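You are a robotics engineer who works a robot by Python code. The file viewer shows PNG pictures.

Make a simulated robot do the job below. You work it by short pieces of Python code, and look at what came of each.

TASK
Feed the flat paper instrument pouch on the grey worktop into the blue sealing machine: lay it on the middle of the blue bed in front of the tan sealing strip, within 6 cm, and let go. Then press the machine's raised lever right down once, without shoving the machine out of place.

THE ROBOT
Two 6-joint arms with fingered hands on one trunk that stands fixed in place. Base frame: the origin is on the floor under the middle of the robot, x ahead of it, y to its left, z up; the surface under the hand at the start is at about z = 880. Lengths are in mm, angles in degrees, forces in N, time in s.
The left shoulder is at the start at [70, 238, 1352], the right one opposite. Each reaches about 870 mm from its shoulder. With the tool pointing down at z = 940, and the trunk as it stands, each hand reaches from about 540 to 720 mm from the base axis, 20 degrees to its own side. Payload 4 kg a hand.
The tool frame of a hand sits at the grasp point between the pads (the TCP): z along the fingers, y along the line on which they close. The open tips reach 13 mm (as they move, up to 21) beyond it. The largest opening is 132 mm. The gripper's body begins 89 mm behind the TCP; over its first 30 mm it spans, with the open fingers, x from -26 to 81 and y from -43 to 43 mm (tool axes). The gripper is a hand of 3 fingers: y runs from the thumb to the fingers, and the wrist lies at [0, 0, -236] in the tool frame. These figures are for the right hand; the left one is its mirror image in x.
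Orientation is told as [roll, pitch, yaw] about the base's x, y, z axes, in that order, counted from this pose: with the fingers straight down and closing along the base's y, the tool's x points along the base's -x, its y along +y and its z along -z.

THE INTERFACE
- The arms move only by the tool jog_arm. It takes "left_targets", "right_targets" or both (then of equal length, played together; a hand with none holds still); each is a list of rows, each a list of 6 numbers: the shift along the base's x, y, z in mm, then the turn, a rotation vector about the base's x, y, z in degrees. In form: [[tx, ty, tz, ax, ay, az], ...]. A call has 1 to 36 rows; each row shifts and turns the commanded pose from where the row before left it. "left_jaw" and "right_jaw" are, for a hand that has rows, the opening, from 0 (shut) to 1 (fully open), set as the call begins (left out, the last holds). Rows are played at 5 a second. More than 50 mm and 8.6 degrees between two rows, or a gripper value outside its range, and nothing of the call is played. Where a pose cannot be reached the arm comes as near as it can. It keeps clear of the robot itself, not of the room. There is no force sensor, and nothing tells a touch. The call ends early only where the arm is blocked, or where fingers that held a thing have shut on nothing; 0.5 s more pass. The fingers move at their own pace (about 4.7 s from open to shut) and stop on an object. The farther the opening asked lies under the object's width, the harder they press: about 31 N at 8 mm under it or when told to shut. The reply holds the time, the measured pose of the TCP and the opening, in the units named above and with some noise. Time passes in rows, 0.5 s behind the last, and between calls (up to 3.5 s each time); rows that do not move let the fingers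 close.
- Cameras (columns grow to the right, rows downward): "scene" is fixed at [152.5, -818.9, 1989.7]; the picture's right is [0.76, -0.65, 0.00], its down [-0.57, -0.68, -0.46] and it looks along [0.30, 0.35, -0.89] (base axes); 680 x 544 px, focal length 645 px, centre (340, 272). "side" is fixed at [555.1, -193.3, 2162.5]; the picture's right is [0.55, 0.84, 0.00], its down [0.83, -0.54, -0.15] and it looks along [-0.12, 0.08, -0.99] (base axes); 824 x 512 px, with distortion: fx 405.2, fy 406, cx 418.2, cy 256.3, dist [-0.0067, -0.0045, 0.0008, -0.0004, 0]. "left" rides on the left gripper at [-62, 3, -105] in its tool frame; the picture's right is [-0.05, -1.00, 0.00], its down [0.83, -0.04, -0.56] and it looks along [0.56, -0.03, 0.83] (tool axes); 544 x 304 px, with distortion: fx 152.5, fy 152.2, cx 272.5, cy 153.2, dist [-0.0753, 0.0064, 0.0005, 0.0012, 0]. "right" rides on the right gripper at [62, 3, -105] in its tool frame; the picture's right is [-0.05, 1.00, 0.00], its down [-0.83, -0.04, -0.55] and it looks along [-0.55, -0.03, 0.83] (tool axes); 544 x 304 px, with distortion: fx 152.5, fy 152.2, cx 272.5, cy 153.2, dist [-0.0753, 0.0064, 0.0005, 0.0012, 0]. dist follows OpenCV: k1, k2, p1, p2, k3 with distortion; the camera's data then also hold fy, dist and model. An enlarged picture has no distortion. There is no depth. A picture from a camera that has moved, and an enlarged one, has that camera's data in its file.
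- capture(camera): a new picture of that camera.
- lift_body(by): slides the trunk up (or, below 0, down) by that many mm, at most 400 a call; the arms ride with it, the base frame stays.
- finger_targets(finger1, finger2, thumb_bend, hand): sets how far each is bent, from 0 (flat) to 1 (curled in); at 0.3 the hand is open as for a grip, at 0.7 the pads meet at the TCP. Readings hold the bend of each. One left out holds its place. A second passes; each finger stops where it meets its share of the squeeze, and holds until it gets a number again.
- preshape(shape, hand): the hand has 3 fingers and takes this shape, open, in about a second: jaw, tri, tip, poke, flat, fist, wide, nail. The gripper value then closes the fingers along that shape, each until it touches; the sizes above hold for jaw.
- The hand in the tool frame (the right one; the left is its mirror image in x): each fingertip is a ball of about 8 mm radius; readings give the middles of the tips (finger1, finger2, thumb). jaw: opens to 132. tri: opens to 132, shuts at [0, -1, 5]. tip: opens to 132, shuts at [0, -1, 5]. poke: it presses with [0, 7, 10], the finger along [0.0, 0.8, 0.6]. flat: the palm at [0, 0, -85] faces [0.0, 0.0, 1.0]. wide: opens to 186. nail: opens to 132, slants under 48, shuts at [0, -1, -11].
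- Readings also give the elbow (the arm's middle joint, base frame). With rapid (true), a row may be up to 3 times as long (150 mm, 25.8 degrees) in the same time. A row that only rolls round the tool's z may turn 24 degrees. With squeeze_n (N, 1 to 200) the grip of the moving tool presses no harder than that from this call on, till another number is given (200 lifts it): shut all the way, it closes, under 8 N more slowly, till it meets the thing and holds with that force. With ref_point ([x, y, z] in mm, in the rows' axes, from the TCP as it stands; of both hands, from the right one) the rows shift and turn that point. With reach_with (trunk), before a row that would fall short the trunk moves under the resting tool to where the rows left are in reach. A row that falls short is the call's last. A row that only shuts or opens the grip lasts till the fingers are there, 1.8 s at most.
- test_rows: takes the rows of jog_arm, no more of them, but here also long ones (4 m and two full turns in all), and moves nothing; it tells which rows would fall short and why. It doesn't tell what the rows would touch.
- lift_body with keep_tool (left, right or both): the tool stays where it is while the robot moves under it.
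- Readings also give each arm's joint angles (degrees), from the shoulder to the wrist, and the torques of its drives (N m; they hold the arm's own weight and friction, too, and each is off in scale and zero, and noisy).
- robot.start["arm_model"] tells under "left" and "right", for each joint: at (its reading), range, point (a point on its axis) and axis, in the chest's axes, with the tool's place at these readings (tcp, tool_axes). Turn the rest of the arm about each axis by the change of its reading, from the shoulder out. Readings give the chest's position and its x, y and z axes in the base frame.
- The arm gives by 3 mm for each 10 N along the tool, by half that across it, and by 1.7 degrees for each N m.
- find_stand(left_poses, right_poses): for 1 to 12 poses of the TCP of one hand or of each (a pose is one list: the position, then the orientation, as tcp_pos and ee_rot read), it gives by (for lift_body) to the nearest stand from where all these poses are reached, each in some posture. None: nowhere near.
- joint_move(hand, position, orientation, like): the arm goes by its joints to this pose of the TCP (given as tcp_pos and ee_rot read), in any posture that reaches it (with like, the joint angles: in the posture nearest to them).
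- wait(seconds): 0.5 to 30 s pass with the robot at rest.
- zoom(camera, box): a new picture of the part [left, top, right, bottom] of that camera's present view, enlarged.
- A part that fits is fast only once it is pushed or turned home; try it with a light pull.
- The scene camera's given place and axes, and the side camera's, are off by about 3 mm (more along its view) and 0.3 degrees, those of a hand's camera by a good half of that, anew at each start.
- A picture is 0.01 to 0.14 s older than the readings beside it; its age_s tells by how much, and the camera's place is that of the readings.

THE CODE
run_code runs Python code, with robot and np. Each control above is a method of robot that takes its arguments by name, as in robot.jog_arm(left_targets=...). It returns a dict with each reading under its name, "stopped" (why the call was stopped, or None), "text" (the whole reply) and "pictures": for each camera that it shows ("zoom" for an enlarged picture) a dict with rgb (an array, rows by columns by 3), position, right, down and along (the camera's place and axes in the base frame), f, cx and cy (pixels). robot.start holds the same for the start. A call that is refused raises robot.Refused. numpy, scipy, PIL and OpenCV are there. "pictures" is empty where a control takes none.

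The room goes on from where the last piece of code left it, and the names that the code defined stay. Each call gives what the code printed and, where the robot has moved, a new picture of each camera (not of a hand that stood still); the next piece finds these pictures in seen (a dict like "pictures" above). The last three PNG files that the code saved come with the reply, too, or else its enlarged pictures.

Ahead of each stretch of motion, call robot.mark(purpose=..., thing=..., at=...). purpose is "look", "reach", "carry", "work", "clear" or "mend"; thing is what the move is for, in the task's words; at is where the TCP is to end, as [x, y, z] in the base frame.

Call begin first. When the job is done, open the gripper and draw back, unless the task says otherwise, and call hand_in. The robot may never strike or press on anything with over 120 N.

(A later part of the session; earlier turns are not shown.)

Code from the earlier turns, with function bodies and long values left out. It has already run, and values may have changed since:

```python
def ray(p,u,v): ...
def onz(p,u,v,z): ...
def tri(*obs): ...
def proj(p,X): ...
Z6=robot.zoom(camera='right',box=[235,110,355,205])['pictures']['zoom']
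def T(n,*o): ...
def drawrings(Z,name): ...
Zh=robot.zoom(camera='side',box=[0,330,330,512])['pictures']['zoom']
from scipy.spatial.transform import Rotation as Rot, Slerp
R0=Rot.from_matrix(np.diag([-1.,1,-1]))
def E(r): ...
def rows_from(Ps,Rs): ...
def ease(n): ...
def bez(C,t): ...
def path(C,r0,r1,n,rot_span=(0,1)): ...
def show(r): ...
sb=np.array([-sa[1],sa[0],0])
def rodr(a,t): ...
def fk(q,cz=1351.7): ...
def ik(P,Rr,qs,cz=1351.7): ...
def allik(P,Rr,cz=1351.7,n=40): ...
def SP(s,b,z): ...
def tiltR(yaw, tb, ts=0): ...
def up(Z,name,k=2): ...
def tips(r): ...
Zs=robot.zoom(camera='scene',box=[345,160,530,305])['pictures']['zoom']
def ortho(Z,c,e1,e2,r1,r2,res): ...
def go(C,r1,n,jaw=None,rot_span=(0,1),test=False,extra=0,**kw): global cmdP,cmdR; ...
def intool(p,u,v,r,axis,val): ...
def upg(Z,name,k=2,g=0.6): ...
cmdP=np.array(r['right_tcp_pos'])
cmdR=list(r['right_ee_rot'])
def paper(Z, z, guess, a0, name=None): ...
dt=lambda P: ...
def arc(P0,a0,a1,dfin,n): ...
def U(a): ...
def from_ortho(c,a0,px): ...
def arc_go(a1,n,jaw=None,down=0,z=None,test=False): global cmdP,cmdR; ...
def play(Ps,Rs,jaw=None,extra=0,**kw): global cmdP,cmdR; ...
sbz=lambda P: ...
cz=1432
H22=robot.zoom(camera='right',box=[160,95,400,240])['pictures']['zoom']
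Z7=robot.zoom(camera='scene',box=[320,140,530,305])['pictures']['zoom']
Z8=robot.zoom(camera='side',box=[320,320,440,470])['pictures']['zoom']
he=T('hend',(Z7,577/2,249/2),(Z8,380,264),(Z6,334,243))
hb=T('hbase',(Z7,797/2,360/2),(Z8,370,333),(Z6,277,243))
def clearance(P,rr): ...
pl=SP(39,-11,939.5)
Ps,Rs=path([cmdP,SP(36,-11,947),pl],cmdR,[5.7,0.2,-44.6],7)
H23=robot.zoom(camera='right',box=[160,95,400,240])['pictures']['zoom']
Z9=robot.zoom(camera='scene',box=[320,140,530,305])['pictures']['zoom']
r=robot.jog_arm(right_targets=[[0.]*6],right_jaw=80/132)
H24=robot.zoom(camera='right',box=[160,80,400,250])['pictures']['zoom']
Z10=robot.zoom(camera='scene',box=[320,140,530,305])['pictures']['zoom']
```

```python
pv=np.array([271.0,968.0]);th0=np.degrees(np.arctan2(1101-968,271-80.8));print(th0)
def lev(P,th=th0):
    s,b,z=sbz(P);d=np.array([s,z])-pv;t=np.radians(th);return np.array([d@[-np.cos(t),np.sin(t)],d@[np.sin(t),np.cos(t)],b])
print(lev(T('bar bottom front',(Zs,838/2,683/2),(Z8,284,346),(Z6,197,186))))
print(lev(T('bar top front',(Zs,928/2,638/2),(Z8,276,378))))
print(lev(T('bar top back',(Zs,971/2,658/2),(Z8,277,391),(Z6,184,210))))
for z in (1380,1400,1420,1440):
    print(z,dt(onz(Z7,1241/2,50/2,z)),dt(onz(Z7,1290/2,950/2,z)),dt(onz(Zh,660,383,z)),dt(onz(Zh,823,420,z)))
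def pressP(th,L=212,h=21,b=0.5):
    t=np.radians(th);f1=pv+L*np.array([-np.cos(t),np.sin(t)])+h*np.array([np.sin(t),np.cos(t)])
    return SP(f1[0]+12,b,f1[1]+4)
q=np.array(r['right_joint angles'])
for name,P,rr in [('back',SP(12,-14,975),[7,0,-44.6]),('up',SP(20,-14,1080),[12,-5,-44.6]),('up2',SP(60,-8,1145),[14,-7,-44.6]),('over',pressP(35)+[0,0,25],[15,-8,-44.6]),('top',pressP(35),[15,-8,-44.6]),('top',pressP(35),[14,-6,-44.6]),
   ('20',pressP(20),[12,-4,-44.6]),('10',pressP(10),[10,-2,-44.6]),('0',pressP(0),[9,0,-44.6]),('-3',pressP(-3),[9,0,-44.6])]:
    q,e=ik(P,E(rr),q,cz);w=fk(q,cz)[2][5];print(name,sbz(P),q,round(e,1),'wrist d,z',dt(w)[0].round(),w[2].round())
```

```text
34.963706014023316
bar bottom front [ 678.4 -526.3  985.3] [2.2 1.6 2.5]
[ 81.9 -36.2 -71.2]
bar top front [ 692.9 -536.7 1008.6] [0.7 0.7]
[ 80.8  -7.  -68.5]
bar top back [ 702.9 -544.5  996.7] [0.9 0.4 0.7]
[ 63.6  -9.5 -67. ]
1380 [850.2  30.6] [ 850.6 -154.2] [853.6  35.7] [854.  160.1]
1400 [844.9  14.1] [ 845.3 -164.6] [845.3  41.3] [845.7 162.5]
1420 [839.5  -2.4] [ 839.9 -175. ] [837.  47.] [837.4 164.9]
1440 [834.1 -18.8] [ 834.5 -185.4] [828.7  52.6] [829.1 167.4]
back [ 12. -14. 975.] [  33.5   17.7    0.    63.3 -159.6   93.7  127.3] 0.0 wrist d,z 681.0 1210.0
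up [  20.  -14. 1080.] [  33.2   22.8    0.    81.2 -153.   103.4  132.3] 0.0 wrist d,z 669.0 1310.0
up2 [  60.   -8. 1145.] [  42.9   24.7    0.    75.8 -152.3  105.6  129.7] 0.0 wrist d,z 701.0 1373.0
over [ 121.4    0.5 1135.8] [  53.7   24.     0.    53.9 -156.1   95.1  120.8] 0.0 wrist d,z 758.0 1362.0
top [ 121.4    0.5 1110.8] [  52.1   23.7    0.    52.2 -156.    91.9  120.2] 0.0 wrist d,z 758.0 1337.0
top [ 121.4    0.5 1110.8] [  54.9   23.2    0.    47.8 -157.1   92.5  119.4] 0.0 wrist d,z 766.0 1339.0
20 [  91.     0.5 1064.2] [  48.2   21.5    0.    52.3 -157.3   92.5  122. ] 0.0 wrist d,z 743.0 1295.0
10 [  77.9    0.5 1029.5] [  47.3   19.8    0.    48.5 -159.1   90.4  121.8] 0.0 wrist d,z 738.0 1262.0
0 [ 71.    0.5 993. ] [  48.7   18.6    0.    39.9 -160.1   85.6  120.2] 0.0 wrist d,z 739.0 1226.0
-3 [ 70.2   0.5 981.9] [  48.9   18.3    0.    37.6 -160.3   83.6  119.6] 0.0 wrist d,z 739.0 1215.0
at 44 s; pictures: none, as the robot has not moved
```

```python
def clear_all(P,Rr):
    R=(Rr*R0).as_matrix();ax=(he-hb)/np.linalg.norm(he-hb);n1=np.cross(ax,sb)
    pts=np.array([he-ax*l+12.5*(np.cos(t)*sb+np.sin(t)*n1) for l in np.linspace(0,75,16) for t in np.linspace(0,6.283,24)]+[he])
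    L=(pts-P)@R
    bx=lambda c,h:np.linalg.norm(np.maximum(np.abs(L-c)-h,0),axis=1).min()
    wr=np.hypot(np.maximum(np.hypot(L[:,0],L[:,1])-33,0),np.maximum(L[:,2]+138,0)).min()
    return np.array([bx([-35,0,-119.5],[12,7,17]),wr,bx([0,0,-90],[28,75,48]),bx([0,0,-14],[23,70,29])])
over=pressP(35)+[0,0,14]
Ps,Rs=path([cmdP,SP(-15,-14,975),SP(5,-12,1080),SP(0,-6,1200),SP(100,0,1165),over],cmdR,[15,-8,-44.6],20,rot_span=(0.08,0.85))
q=np.array(r['right_joint angles']);cl=[]
for P,Rr in zip(Ps,Rs):
    q,e=ik(P,Rr,q,cz);c=clear_all(P,Rr);cl.append(c.min());print(sbz(P),q[4:6],c)
```

```text
[ 39.  -11.  939.5] [-162.8   83.6] [12.9  7.6 13.1 93.1]
[ 37.1 -11.1 940.8] [-162.7   84.3] [13.2  9.3 13.  93.1]
[ 32.1 -11.4 944.9] [-162.4   86. ] [13.  13.8 14.4 92.7]
[ 25.2 -11.7 952.6] [-161.9   88.5] [12.4 20.5 20.3 90.5]
[ 18.2 -12.  964.3] [-161.2   91.3] [15.9 29.8 28.1 85. ]
[ 12.3 -12.2 979.7] [-160.3   94.2] [21.1 42.6 34.8 75.9]
[  8.3 -12.1 998.1] [-159.3   96.9] [26.5 57.5 39.5 63.8]
[   6.1  -11.8 1018.7] [-158.2   99.6] [39.2 74.  42.  52.9]
[   5.9  -11.3 1040.9] [-157.  102.] [54.8 91.9 42.  47. ]
[   7.8  -10.5 1063.9] [-155.7  104.1] [ 72.6 110.8  44.6  44.3]
[  12.    -9.5 1087.1] [-154.6  106. ] [ 91.7 130.   53.2  38.6]
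[  19.1   -8.3 1109.6] [-153.6  107.4] [110.8 148.5  62.6  31. ]
[  29.8   -6.7 1129.9] [-152.9  108.1] [128.2 165.   72.9  29.9]
[  45.    -4.9 1145.8] [-152.8  107.7] [141.7 177.3  81.9  28.5]
[  64.    -3.1 1153.7] [-153.1  106. ] [147.  182.4  86.4  29.4]
[  82.6   -1.6 1153. ] [-153.8  103.2] [145.5 179.   83.   26. ]
[  97.9   -0.6 1147.1] [-154.5  100.2] [140.8 171.   75.   18. ]
[ 109.2    0.  1139.4] [-155.2   97.5] [135.3 161.9  65.9   9.2]
[ 116.4    0.3 1132.1] [-155.7   95.5] [130.3 153.9  58.    6.3]
[ 120.2    0.5 1126.8] [-156.    94.1] [126.5 148.2  52.6   4.4]
[ 121.4    0.5 1124.8] [-156.1   93.7] [125.1 146.2  50.7   3.6]
at 44 s; pictures: none, as the robot has not moved
```

```python
over=pressP(35)+[0,0,18]
Ps,Rs=path([cmdP,SP(-12,-14,980),SP(5,-12,1080),SP(0,-6,1200),SP(100,0,1165),over],cmdR,[15,-8,-44.6],18,rot_span=(0.08,0.85))
robot.mark(purpose='reach',thing="sealing machine's lever",at=[float(x) for x in over])
r=play(Ps,Rs,jaw=0.0,squeeze_n=200)
H25=robot.zoom(camera='right',box=[160,60,400,250])['pictures']['zoom'];upg(H25,'h25.png',2,0.7)
Z11=robot.zoom(camera='scene',box=[340,90,530,300])['pictures']['zoom'];upg(Z11,'z11.png',2,0.8)
Z12=robot.zoom(camera='side',box=[320,340,440,470])['pictures']['zoom'];upg(Z12,'z12.png',1,0.8)
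```

```text
cmd [ 684.8 -431.9 1128.8] [ 15.   -8.  -44.6]
stopped None
time 48.5
right_tcp_pos [684.7, -434.2, 1126.6]
right_ee_rot [14.7, -7.9, -44.8]
right_opening 0.0
right_bend [0.72, 0.72, 0.72]
right_fingertips [[12.3, 2.6, 5.1], [-11.6, 4.7, 3.7], [0.1, -5.0, 2.1]]
right_joint angles [53.1, 24.1, 0.0, 54.2, -156.0, 94.8, 120.8]
right_joint torques [17.95, 2.74, -0.94, 6.67, 0.33, -0.21, 0.07]
right_elbow [320.9, -370.0, 1281.4]
chest position [3.0, -0.4, 1431.4]
[[ 679.2 -423.3 1120.7]
 [ 697.  -438.6 1125.8]
 [ 681.9 -437.5 1123.3]]
at 49 s; pictures: scene, right, side, h25.png, z11.png, z12.png
```

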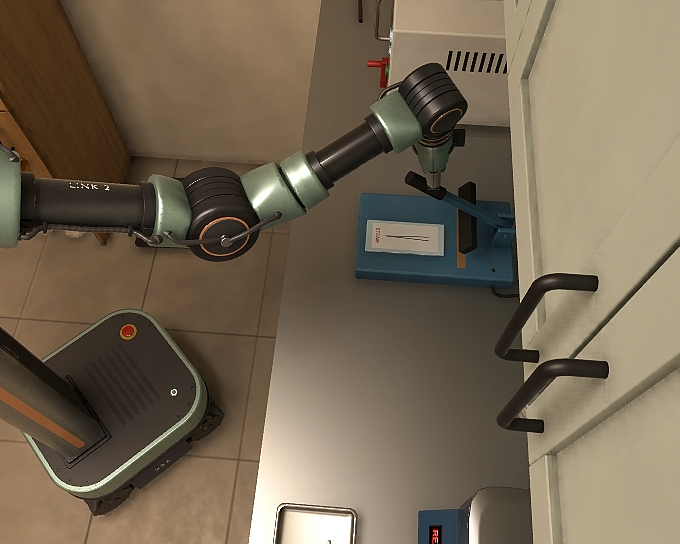

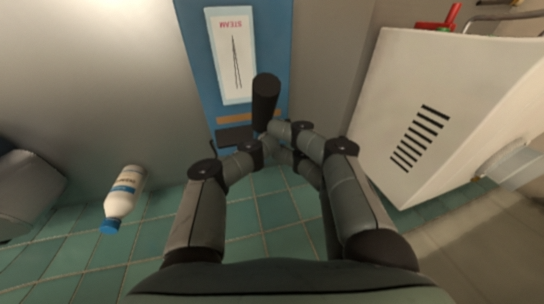

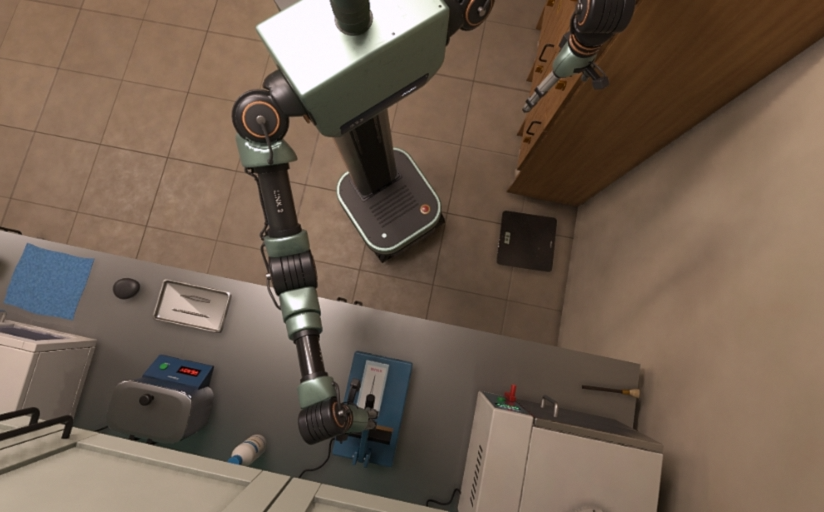

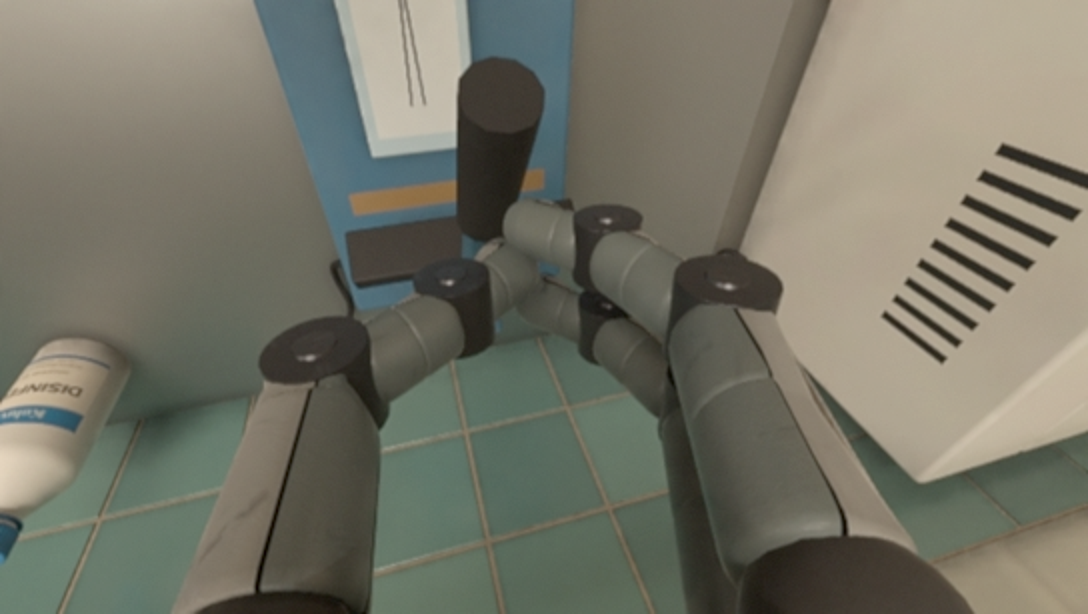

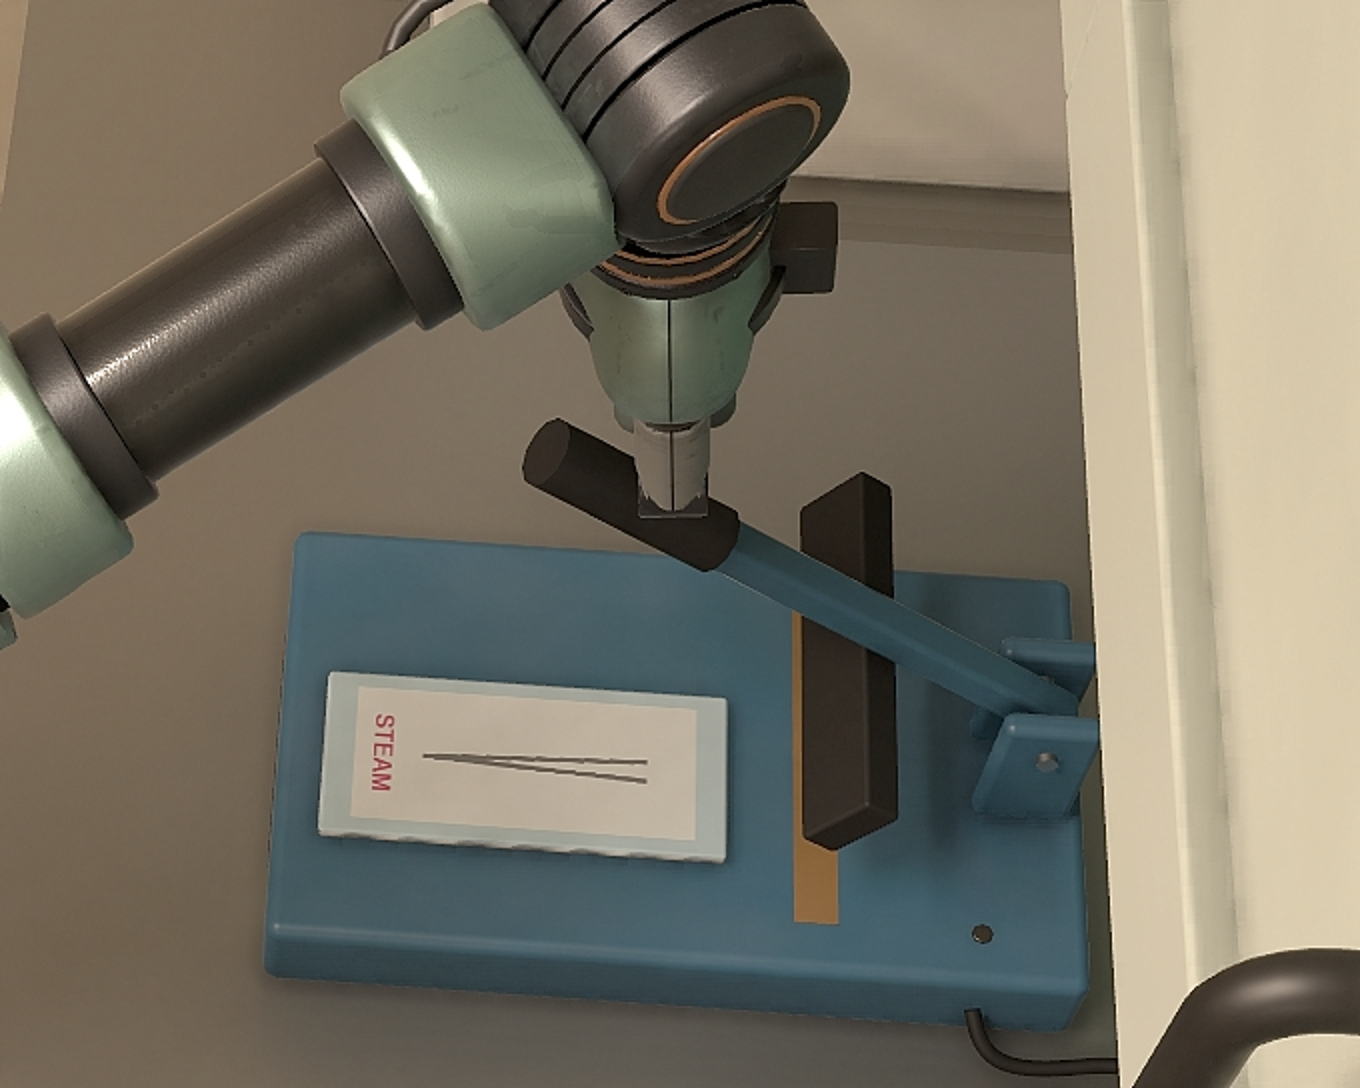

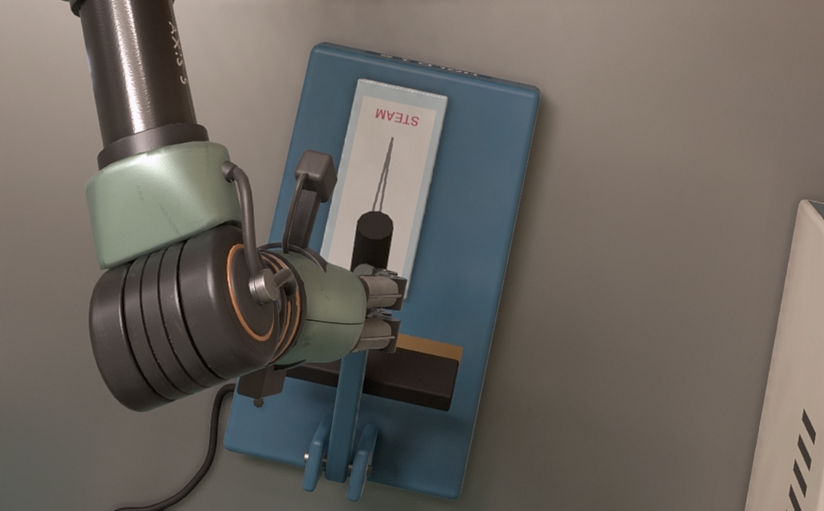

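```python
he2=T('hend',(Z11,548/2,454/2),(Z12,375,226),(H25,502/2,95/2));print(sbz(he2))
o,d=ray(H25,502/2,95/2);hh_=o+d*((he2-o)@d);print('by hand cam',sbz(hh_),[sbz(t) for t in tips(r)])
bh=float(sbz(hh_)[1]);assert abs(bh)<5
r_over=r
f1=np.array([12.3,3.0,5.0])
def pressPose(th,h=22.0,L=212):
    u=np.clip(th/35,0,1);rr=[9+6*u,-8*u,-44.6];t=np.radians(th)
    c=pv+L*np.array([-np.cos(t),np.sin(t)])+h*np.array([np.sin(t),np.cos(t)])
    return SP(c[0]-1,bh+2.5+1.3,c[1])-(E(rr)*R0).as_matrix()@f1,E(rr)
dense=[(cmdP,E(cmdR))]+[pressPose(t) for t in np.linspace(36,4,65)]
def resample(dense,n):
    P=np.array([d[0] for d in dense]);L=np.r_[0,np.cumsum(np.linalg.norm(np.diff(P,axis=0),axis=1))];L/=L[-1]
    sl=Slerp(L,Rot.concatenate([d[1] for d in dense]));s=np.clip(ease(n),0,1)
    return np.stack([np.interp(s,L,P[:,k]) for k in range(3)],1),[sl(x) for x in s]
Ps,Rs=resample(dense,16)
robot.mark(purpose='work',thing="sealing machine's lever",at=[float(x) for x in pressPose(-2)[0]])
r=play(Ps,Rs)
H26=robot.zoom(camera='right',box=[160,60,400,250])['pictures']['zoom'];upg(H26,'h26.png',2,0.7)
Z13=robot.zoom(camera='scene',box=[340,140,530,300])['pictures']['zoom'];upg(Z13,'z13.png',2,0.8)
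Z14=robot.zoom(camera='side',box=[320,340,440,470])['pictures']['zoom'];upg(Z14,'z14.png',1,0.8)
```

```text
hend [ 657.1 -404.  1102. ] [0.7 2.3 1.9]
[  82.1    0.9 1102. ]
by hand cam [  83.8    1.5 1102.7] [array([ 111.4,    2.6, 1120.7]), array([ 134.8,    4.2, 1125.8]), array([ 123.3,   -5.5, 1123.3])]
cmd [ 650.5 -396.7 1009.4] [  9.7  -0.9 -44.6]
stopped None
time 52.2
right_tcp_pos [650.6, -397.9, 1008.9]
right_ee_rot [10.0, -0.8, -44.6]
right_opening 0.0
right_bend [0.72, 0.72, 0.71]
right_fingertips [[12.3, 2.6, 5.1], [-12.2, 3.8, 3.7], [-0.2, -5.0, 2.8]]
right_joint angles [46.6, 19.5, 0.0, 46.5, -158.5, 88.7, 121.4]
right_joint torques [14.64, 2.4, -0.89, 5.33, 0.2, 0.29, 0.03]
right_elbow [308.8, -347.5, 1248.4]
chest position [2.8, -0.0, 1431.4]
[[ 644.3 -386.9 1004.2]
 [ 662.4 -403.4 1006.1]
 [ 647.7 -401.2 1005.3]]
at 52 s; pictures: scene, right, side, h26.png, z13.png, z14.png
```

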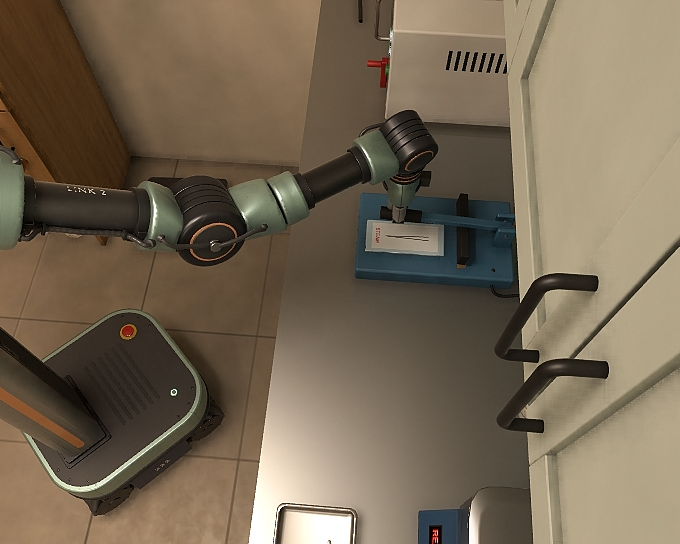

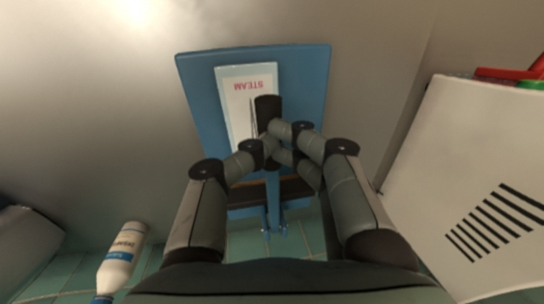

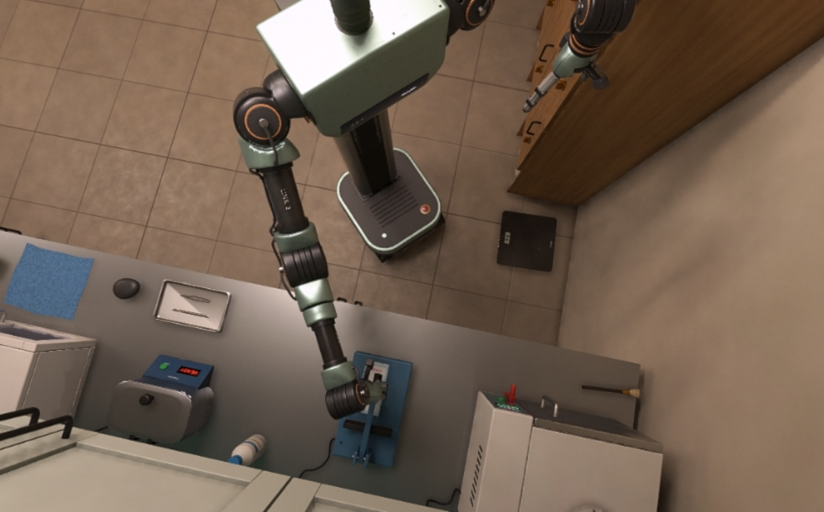

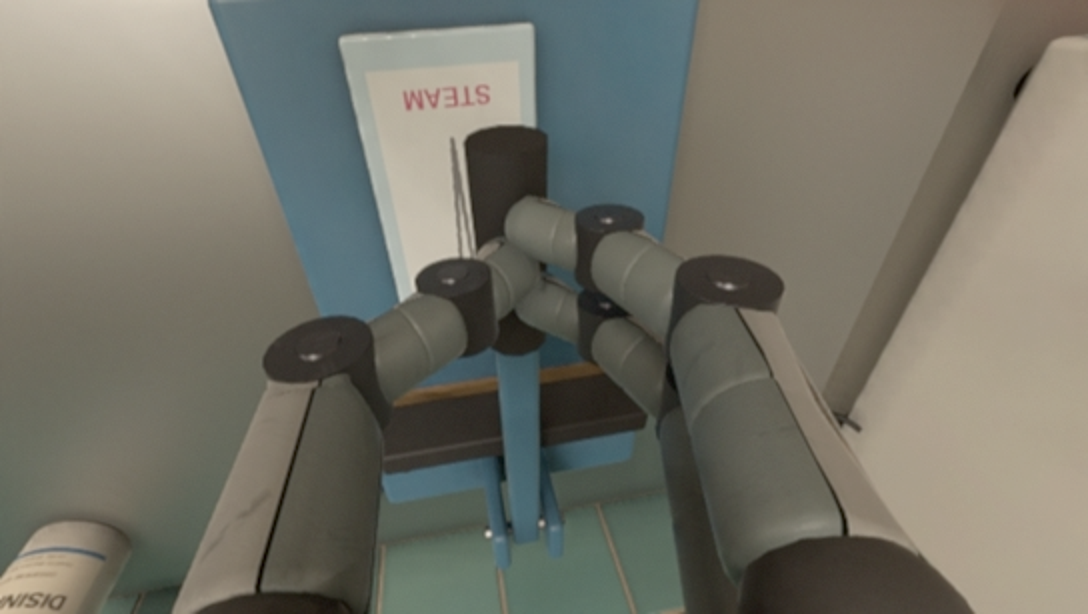

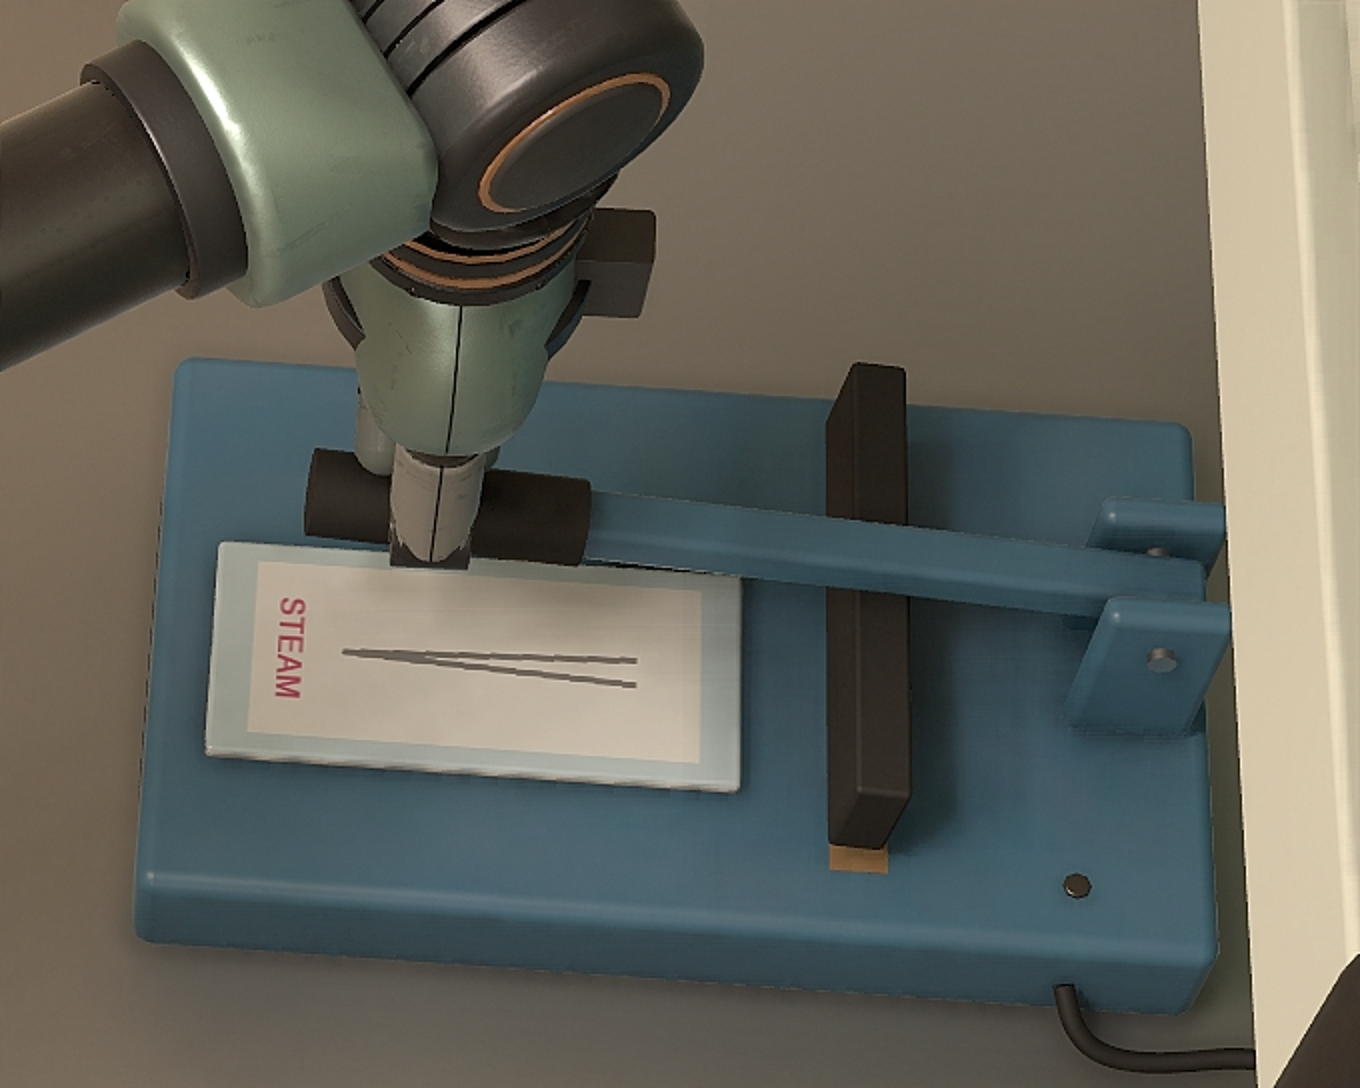

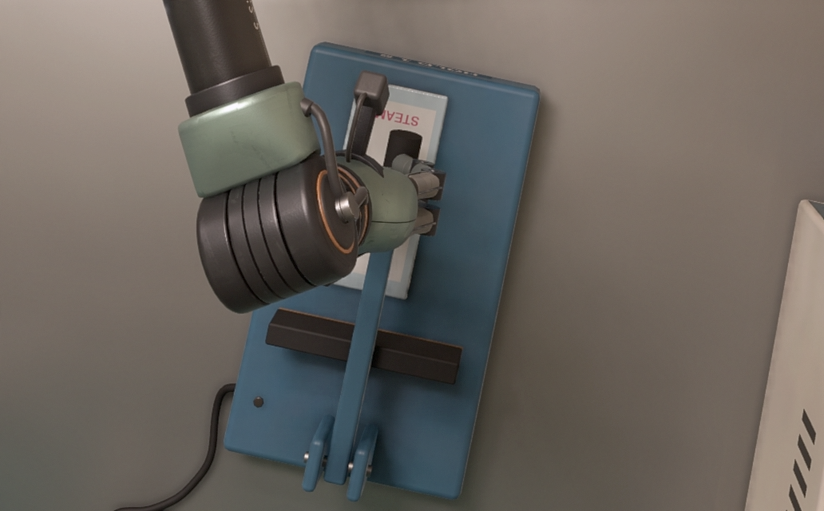

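```python
thc=4.0
def press_to(th,n):
    global thc
    dense=[(cmdP,E(cmdR))]+[pressPose(t) for t in np.linspace(thc,th,12)[1:]]
    Ps,Rs=resample(dense,n);r=play(Ps,Rs);thc=th
    dz=r['right_tcp_pos'][2]-cmdP[2];print('theta',th,'give',round(dz,1));return r,dz
r,dz=press_to(-1.3,5)
Z15=robot.zoom(camera='scene',box=[420,205,525,290])['pictures']['zoom'];upg(Z15,'z15.png',1,0.8)
H27=robot.zoom(camera='right',box=[160,60,400,250])['pictures']['zoom'];upg(H27,'h27.png',2,0.7)
```

```text
cmd [ 648.9 -394.9  989.7] [  9.    0.  -44.6]
stopped None
time 53.7
right_tcp_pos [649.8, -395.9, 989.4]
right_ee_rot [9.0, 0.2, -44.5]
right_opening 0.0
right_bend [0.72, 0.72, 0.72]
right_fingertips [[12.3, 2.6, 5.1], [-12.2, 3.8, 3.7], [0.3, -3.9, 1.6]]
right_joint angles [48.0, 18.7, 0.0, 40.8, -159.6, 85.8, 120.3]
right_joint torques [14.73, 2.49, -0.88, 5.29, 0.09, 0.14, 0.02]
right_elbow [317.5, -341.9, 1253.6]
chest position [2.5, 0.1, 1431.4]
[[ 643.4 -384.9  984.8]
 [ 661.5 -401.4  986.3]
 [ 647.1 -398.3  987.2]]
theta -1.3 give -0.3
at 54 s; pictures: scene, right, side, z15.png, h27.png
```

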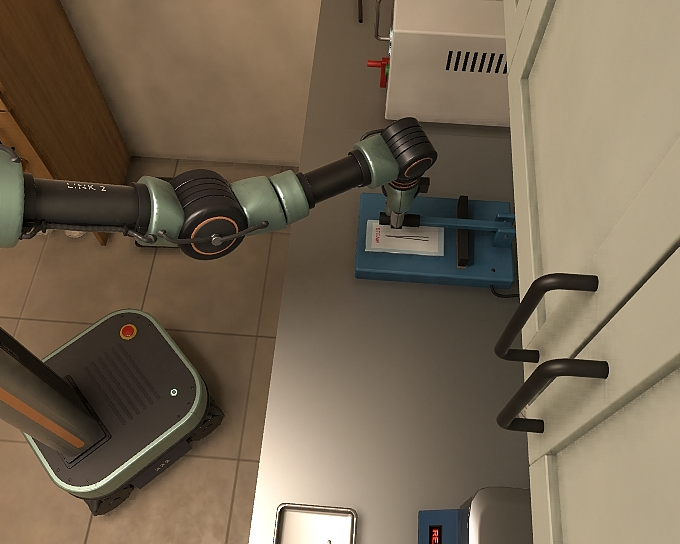

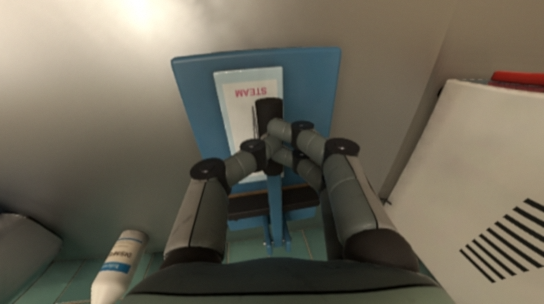

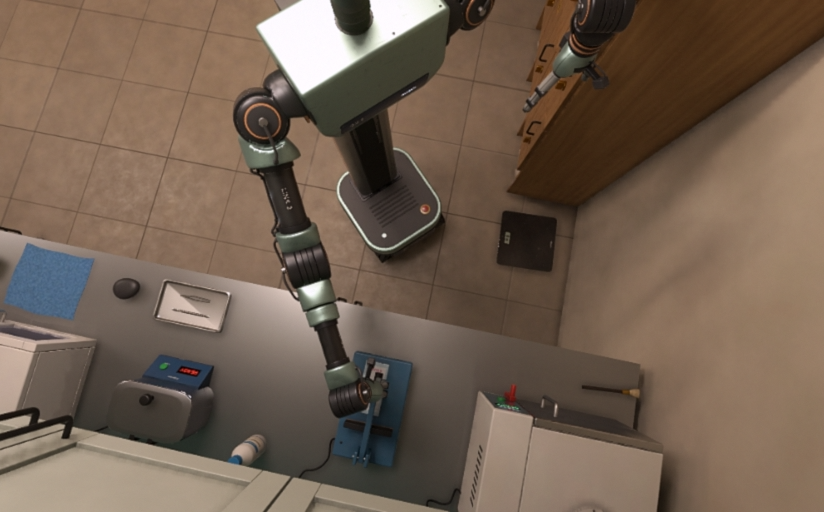

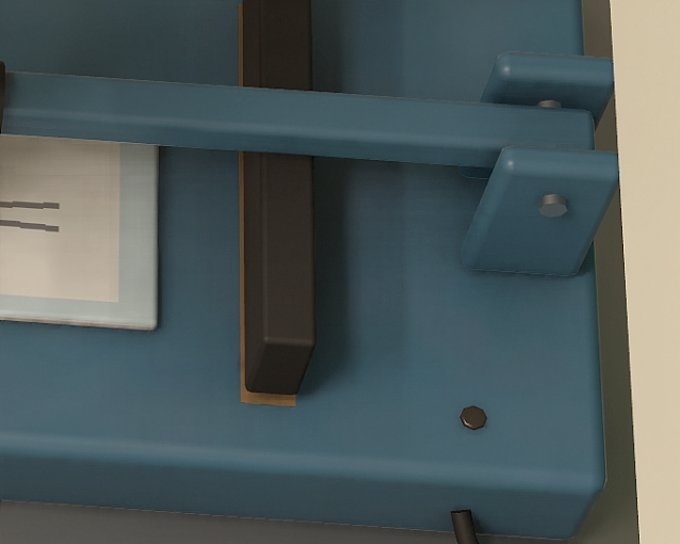

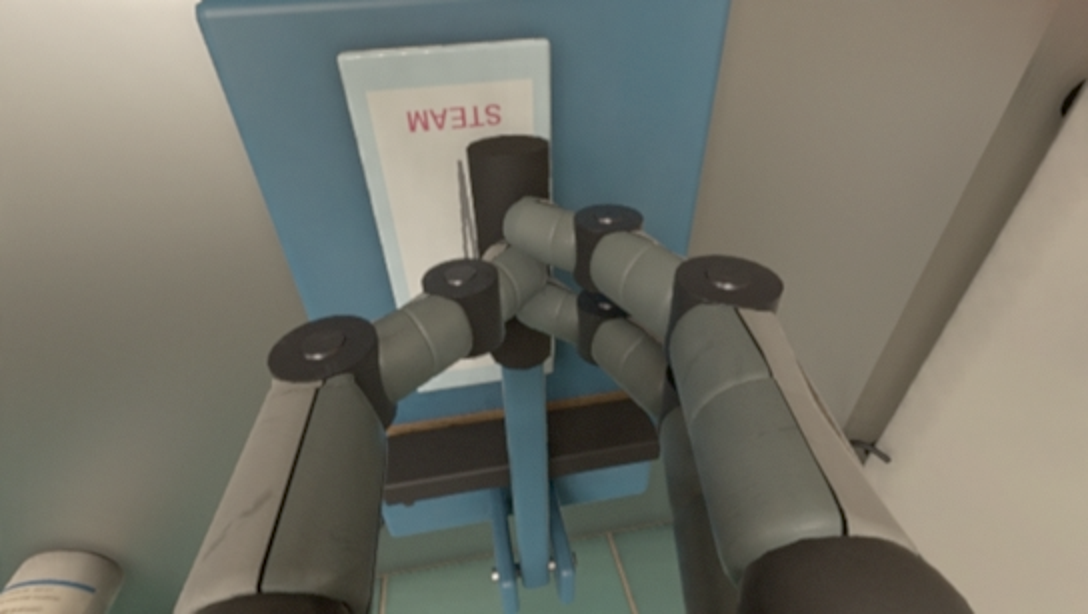

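```python
for th in (-3.8,-6.2,-7.8):
    r,dz=press_to(th,3)
    if dz>1.3 or r['right_joint torques'][0]<11.5 or r['stopped']: break
Z16=robot.zoom(camera='scene',box=[420,205,525,290])['pictures']['zoom'];upg(Z16,'z16.png',1,0.8)
H28=robot.zoom(camera='right',box=[160,60,400,250])['pictures']['zoom'];upg(H28,'h28.png',2,0.7)
```

```text
cmd [ 648.5 -394.5  980.4] [  9.    0.  -44.6]
stopped None
time 54.8
right_tcp_pos [647.2, -395.1, 980.4]
right_ee_rot [8.9, 0.0, -44.5]
right_opening 0.0
right_bend [0.73, 0.73, 0.74]
right_fingertips [[12.6, 0.4, 4.2], [-12.2, 2.1, 2.6], [-0.1, -1.3, 1.6]]
right_joint angles [48.5, 18.4, 0.0, 38.6, -160.1, 84.0, 119.8]
right_joint torques [16.0, 1.58, -0.87, 5.06, 0.31, -0.32, 0.04]
right_elbow [314.4, -338.8, 1252.1]
chest position [2.2, 1.5, 1431.2]
[[ 638.9 -385.5  976.3]
 [ 657.6 -401.9  978.2]
 [ 646.5 -395.9  978.6]]
theta -3.8 give 0.0
cmd [ 648.4 -394.4  971.4] [  9.    0.  -44.6]
stopped None
time 55.9
right_tcp_pos [649.0, -394.7, 977.1]
right_ee_rot [9.3, -0.2, -44.6]
right_opening 1.2
right_bend [0.73, 0.73, 0.73]
right_fingertips [[12.1, 2.4, 4.4], [-12.2, 3.4, 3.2], [0.1, -4.4, -0.6]]
right_joint angles [49.2, 18.3, 0.0, 36.4, -160.2, 82.4, 119.2]
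right_joint torques [11.17, 1.58, -0.87, 2.97, -0.38, -0.39, 0.09]
right_elbow [321.1, -337.7, 1254.7]
chest position [-0.2, 4.0, 1431.7]
[[ 642.6 -384.   973.1]
 [ 660.4 -400.5  974.5]
 [ 645.8 -397.8  977. ]]
theta -6.2 give 5.7
at 56 s; pictures: scene, right, side, z16.png, h28.png
```

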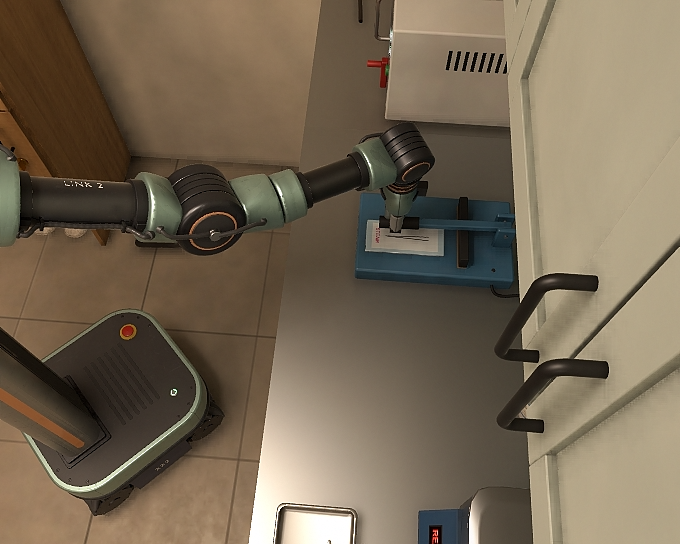

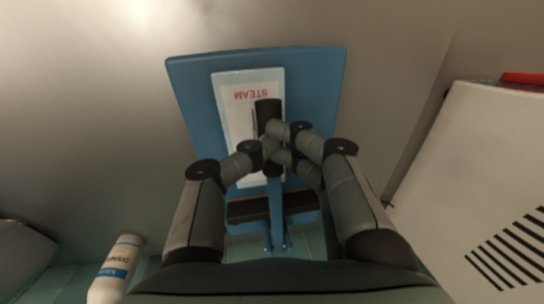

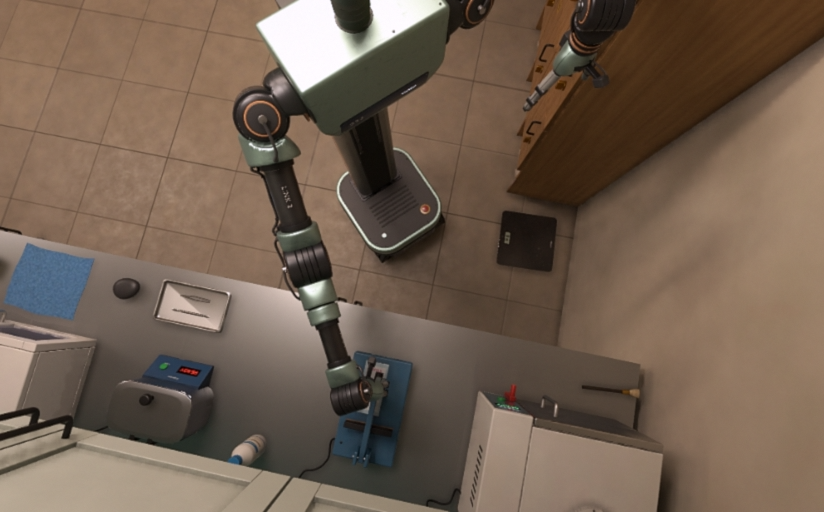

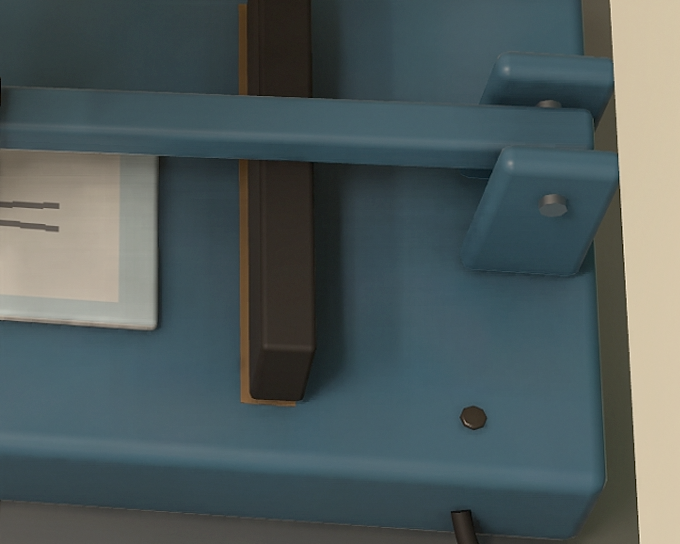

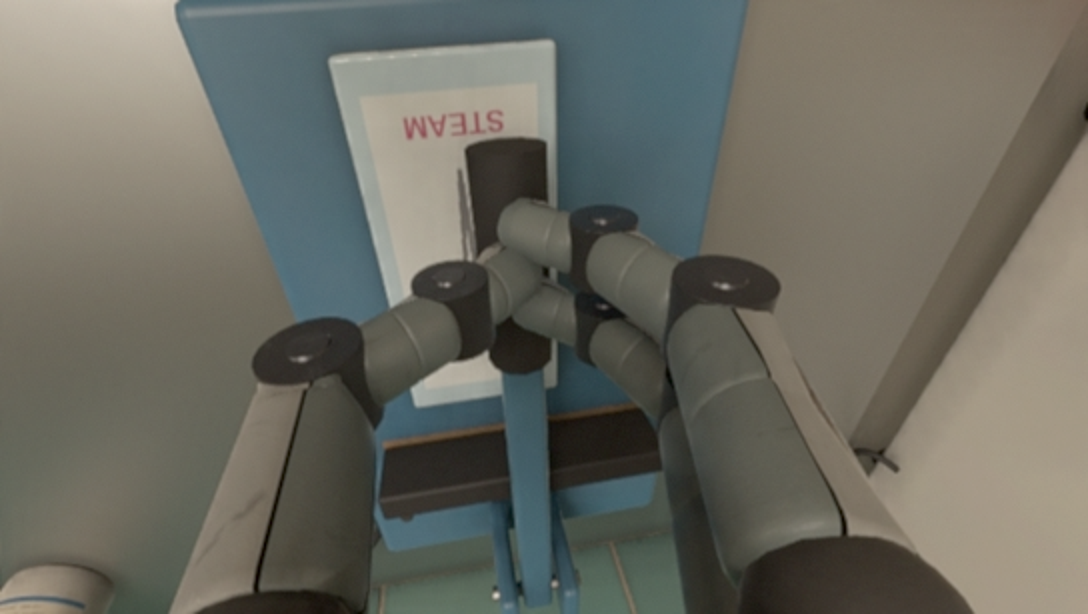

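```python
r=robot.wait(seconds=1.3);show(r)
Z17=robot.zoom(camera='scene',box=[420,205,525,290])['pictures']['zoom'];upg(Z17,'z17.png',2,0.8)
H29=robot.zoom(camera='right',box=[210,175,340,260])['pictures']['zoom'];upg(H29,'h29.png',2,0.7)
```

```text
stopped None
time 57.2
right_tcp_pos [648.8, -395.1, 976.8]
right_ee_rot [9.2, -0.2, -44.6]
right_opening 4.6
right_bend [0.73, 0.73, 0.68]
right_fingertips [[11.9, 2.4, 2.2], [-12.2, 3.4, 3.2], [-0.2, -8.2, 0.8]]
right_joint angles [49.3, 18.2, 0.0, 36.2, -160.2, 82.3, 119.2]
right_joint torques [10.91, 1.47, -0.89, 3.17, -0.2, -0.52, 0.07]
right_elbow [321.1, -337.7, 1254.7]
chest position [-0.3, 3.7, 1431.6]
at 57 s; pictures: scene, right, side, z17.png, h29.png
```

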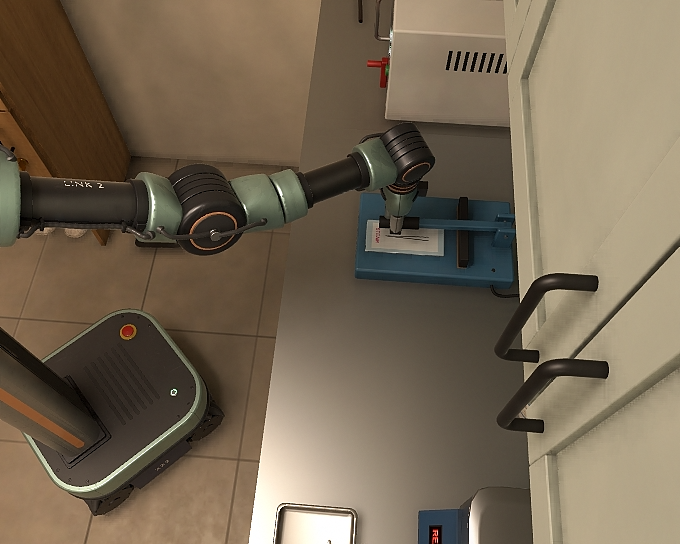

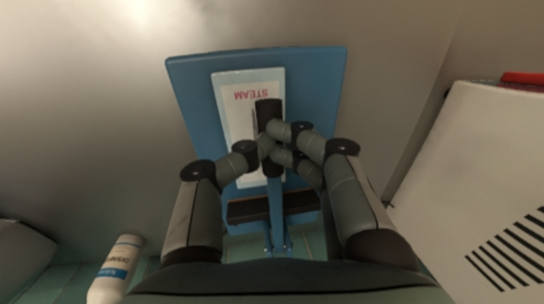

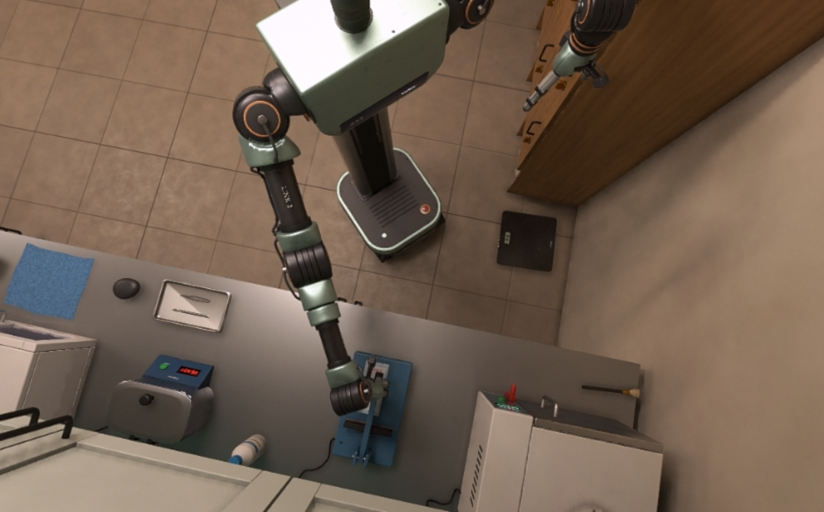

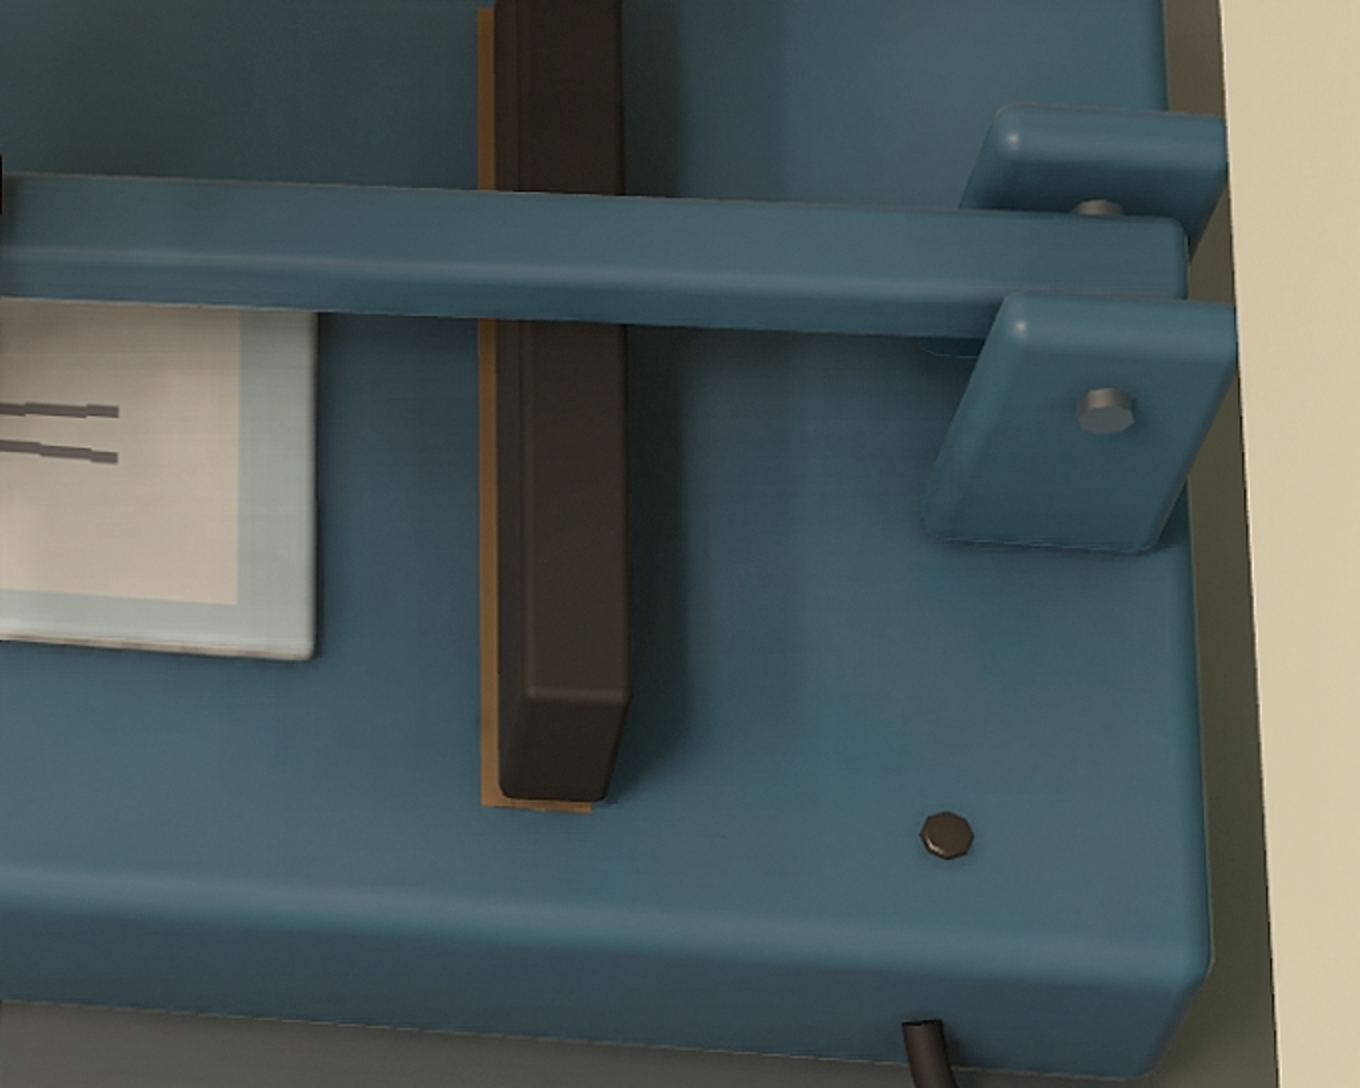

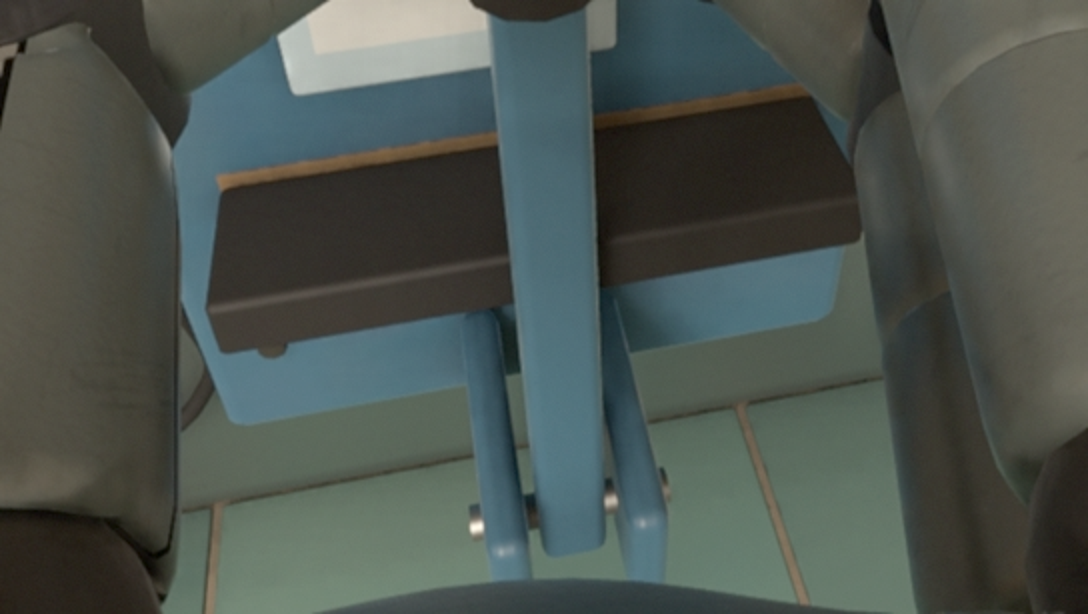

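```python
g=cmdP+[0,0,-3.5]
r=play([cmdP,(cmdP+g)/2,g],[E(cmdR)]*3,extra=5);print('give',r['right_tcp_pos'][2]-cmdP[2])
Z18=robot.zoom(camera='scene',box=[420,205,525,290])['pictures']['zoom'];upg(Z18,'z18.png',2,0.8)
def edge(Z,x0,x1,y0,y1):
    p=Z['rgb'][y0:y1,x0:x1,0].astype(float).mean(1);m=(p[:3].mean()+p[-3:].mean())/2;i=np.argmax(p>m);return y0+i-(p[i]-m)/(p[i]-p[i-1])
print([round(edge(Z,10,60,120,165),2) for Z in (Z15,Z16,Z17,Z18)])
H30=robot.zoom(camera='right',box=[160,60,400,250])['pictures']['zoom'];upg(H30,'h30.png',2,0.7)
```

```text
cmd [ 648.4 -394.4  967.9] [  9.    0.  -44.6]
stopped None
time 59.1
right_tcp_pos [651.5, -393.6, 976.5]
right_ee_rot [9.4, -0.4, -44.5]
right_opening 0.1
right_bend [0.74, 0.74, 0.76]
right_fingertips [[11.3, 0.1, 1.9], [-12.5, -0.8, 1.3], [0.1, 0.4, -1.4]]
right_joint angles [49.8, 18.0, 0.0, 35.1, -160.3, 81.5, 119.0]
right_joint torques [8.21, 3.67, -0.95, 0.98, -1.0, -0.01, 0.08]
right_elbow [323.1, -338.3, 1258.2]
chest position [0.1, 3.2, 1431.6]
[[ 643.7 -385.4  974.6]
 [ 660.  -402.8  975.2]
 [ 651.5 -393.4  977.9]]
give 8.555403894430924
[np.float64(135.93), np.float64(149.29), np.float64(149.24), np.float64(149.33)]
at 59 s; pictures: scene, right, side, z18.png, h30.png
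```

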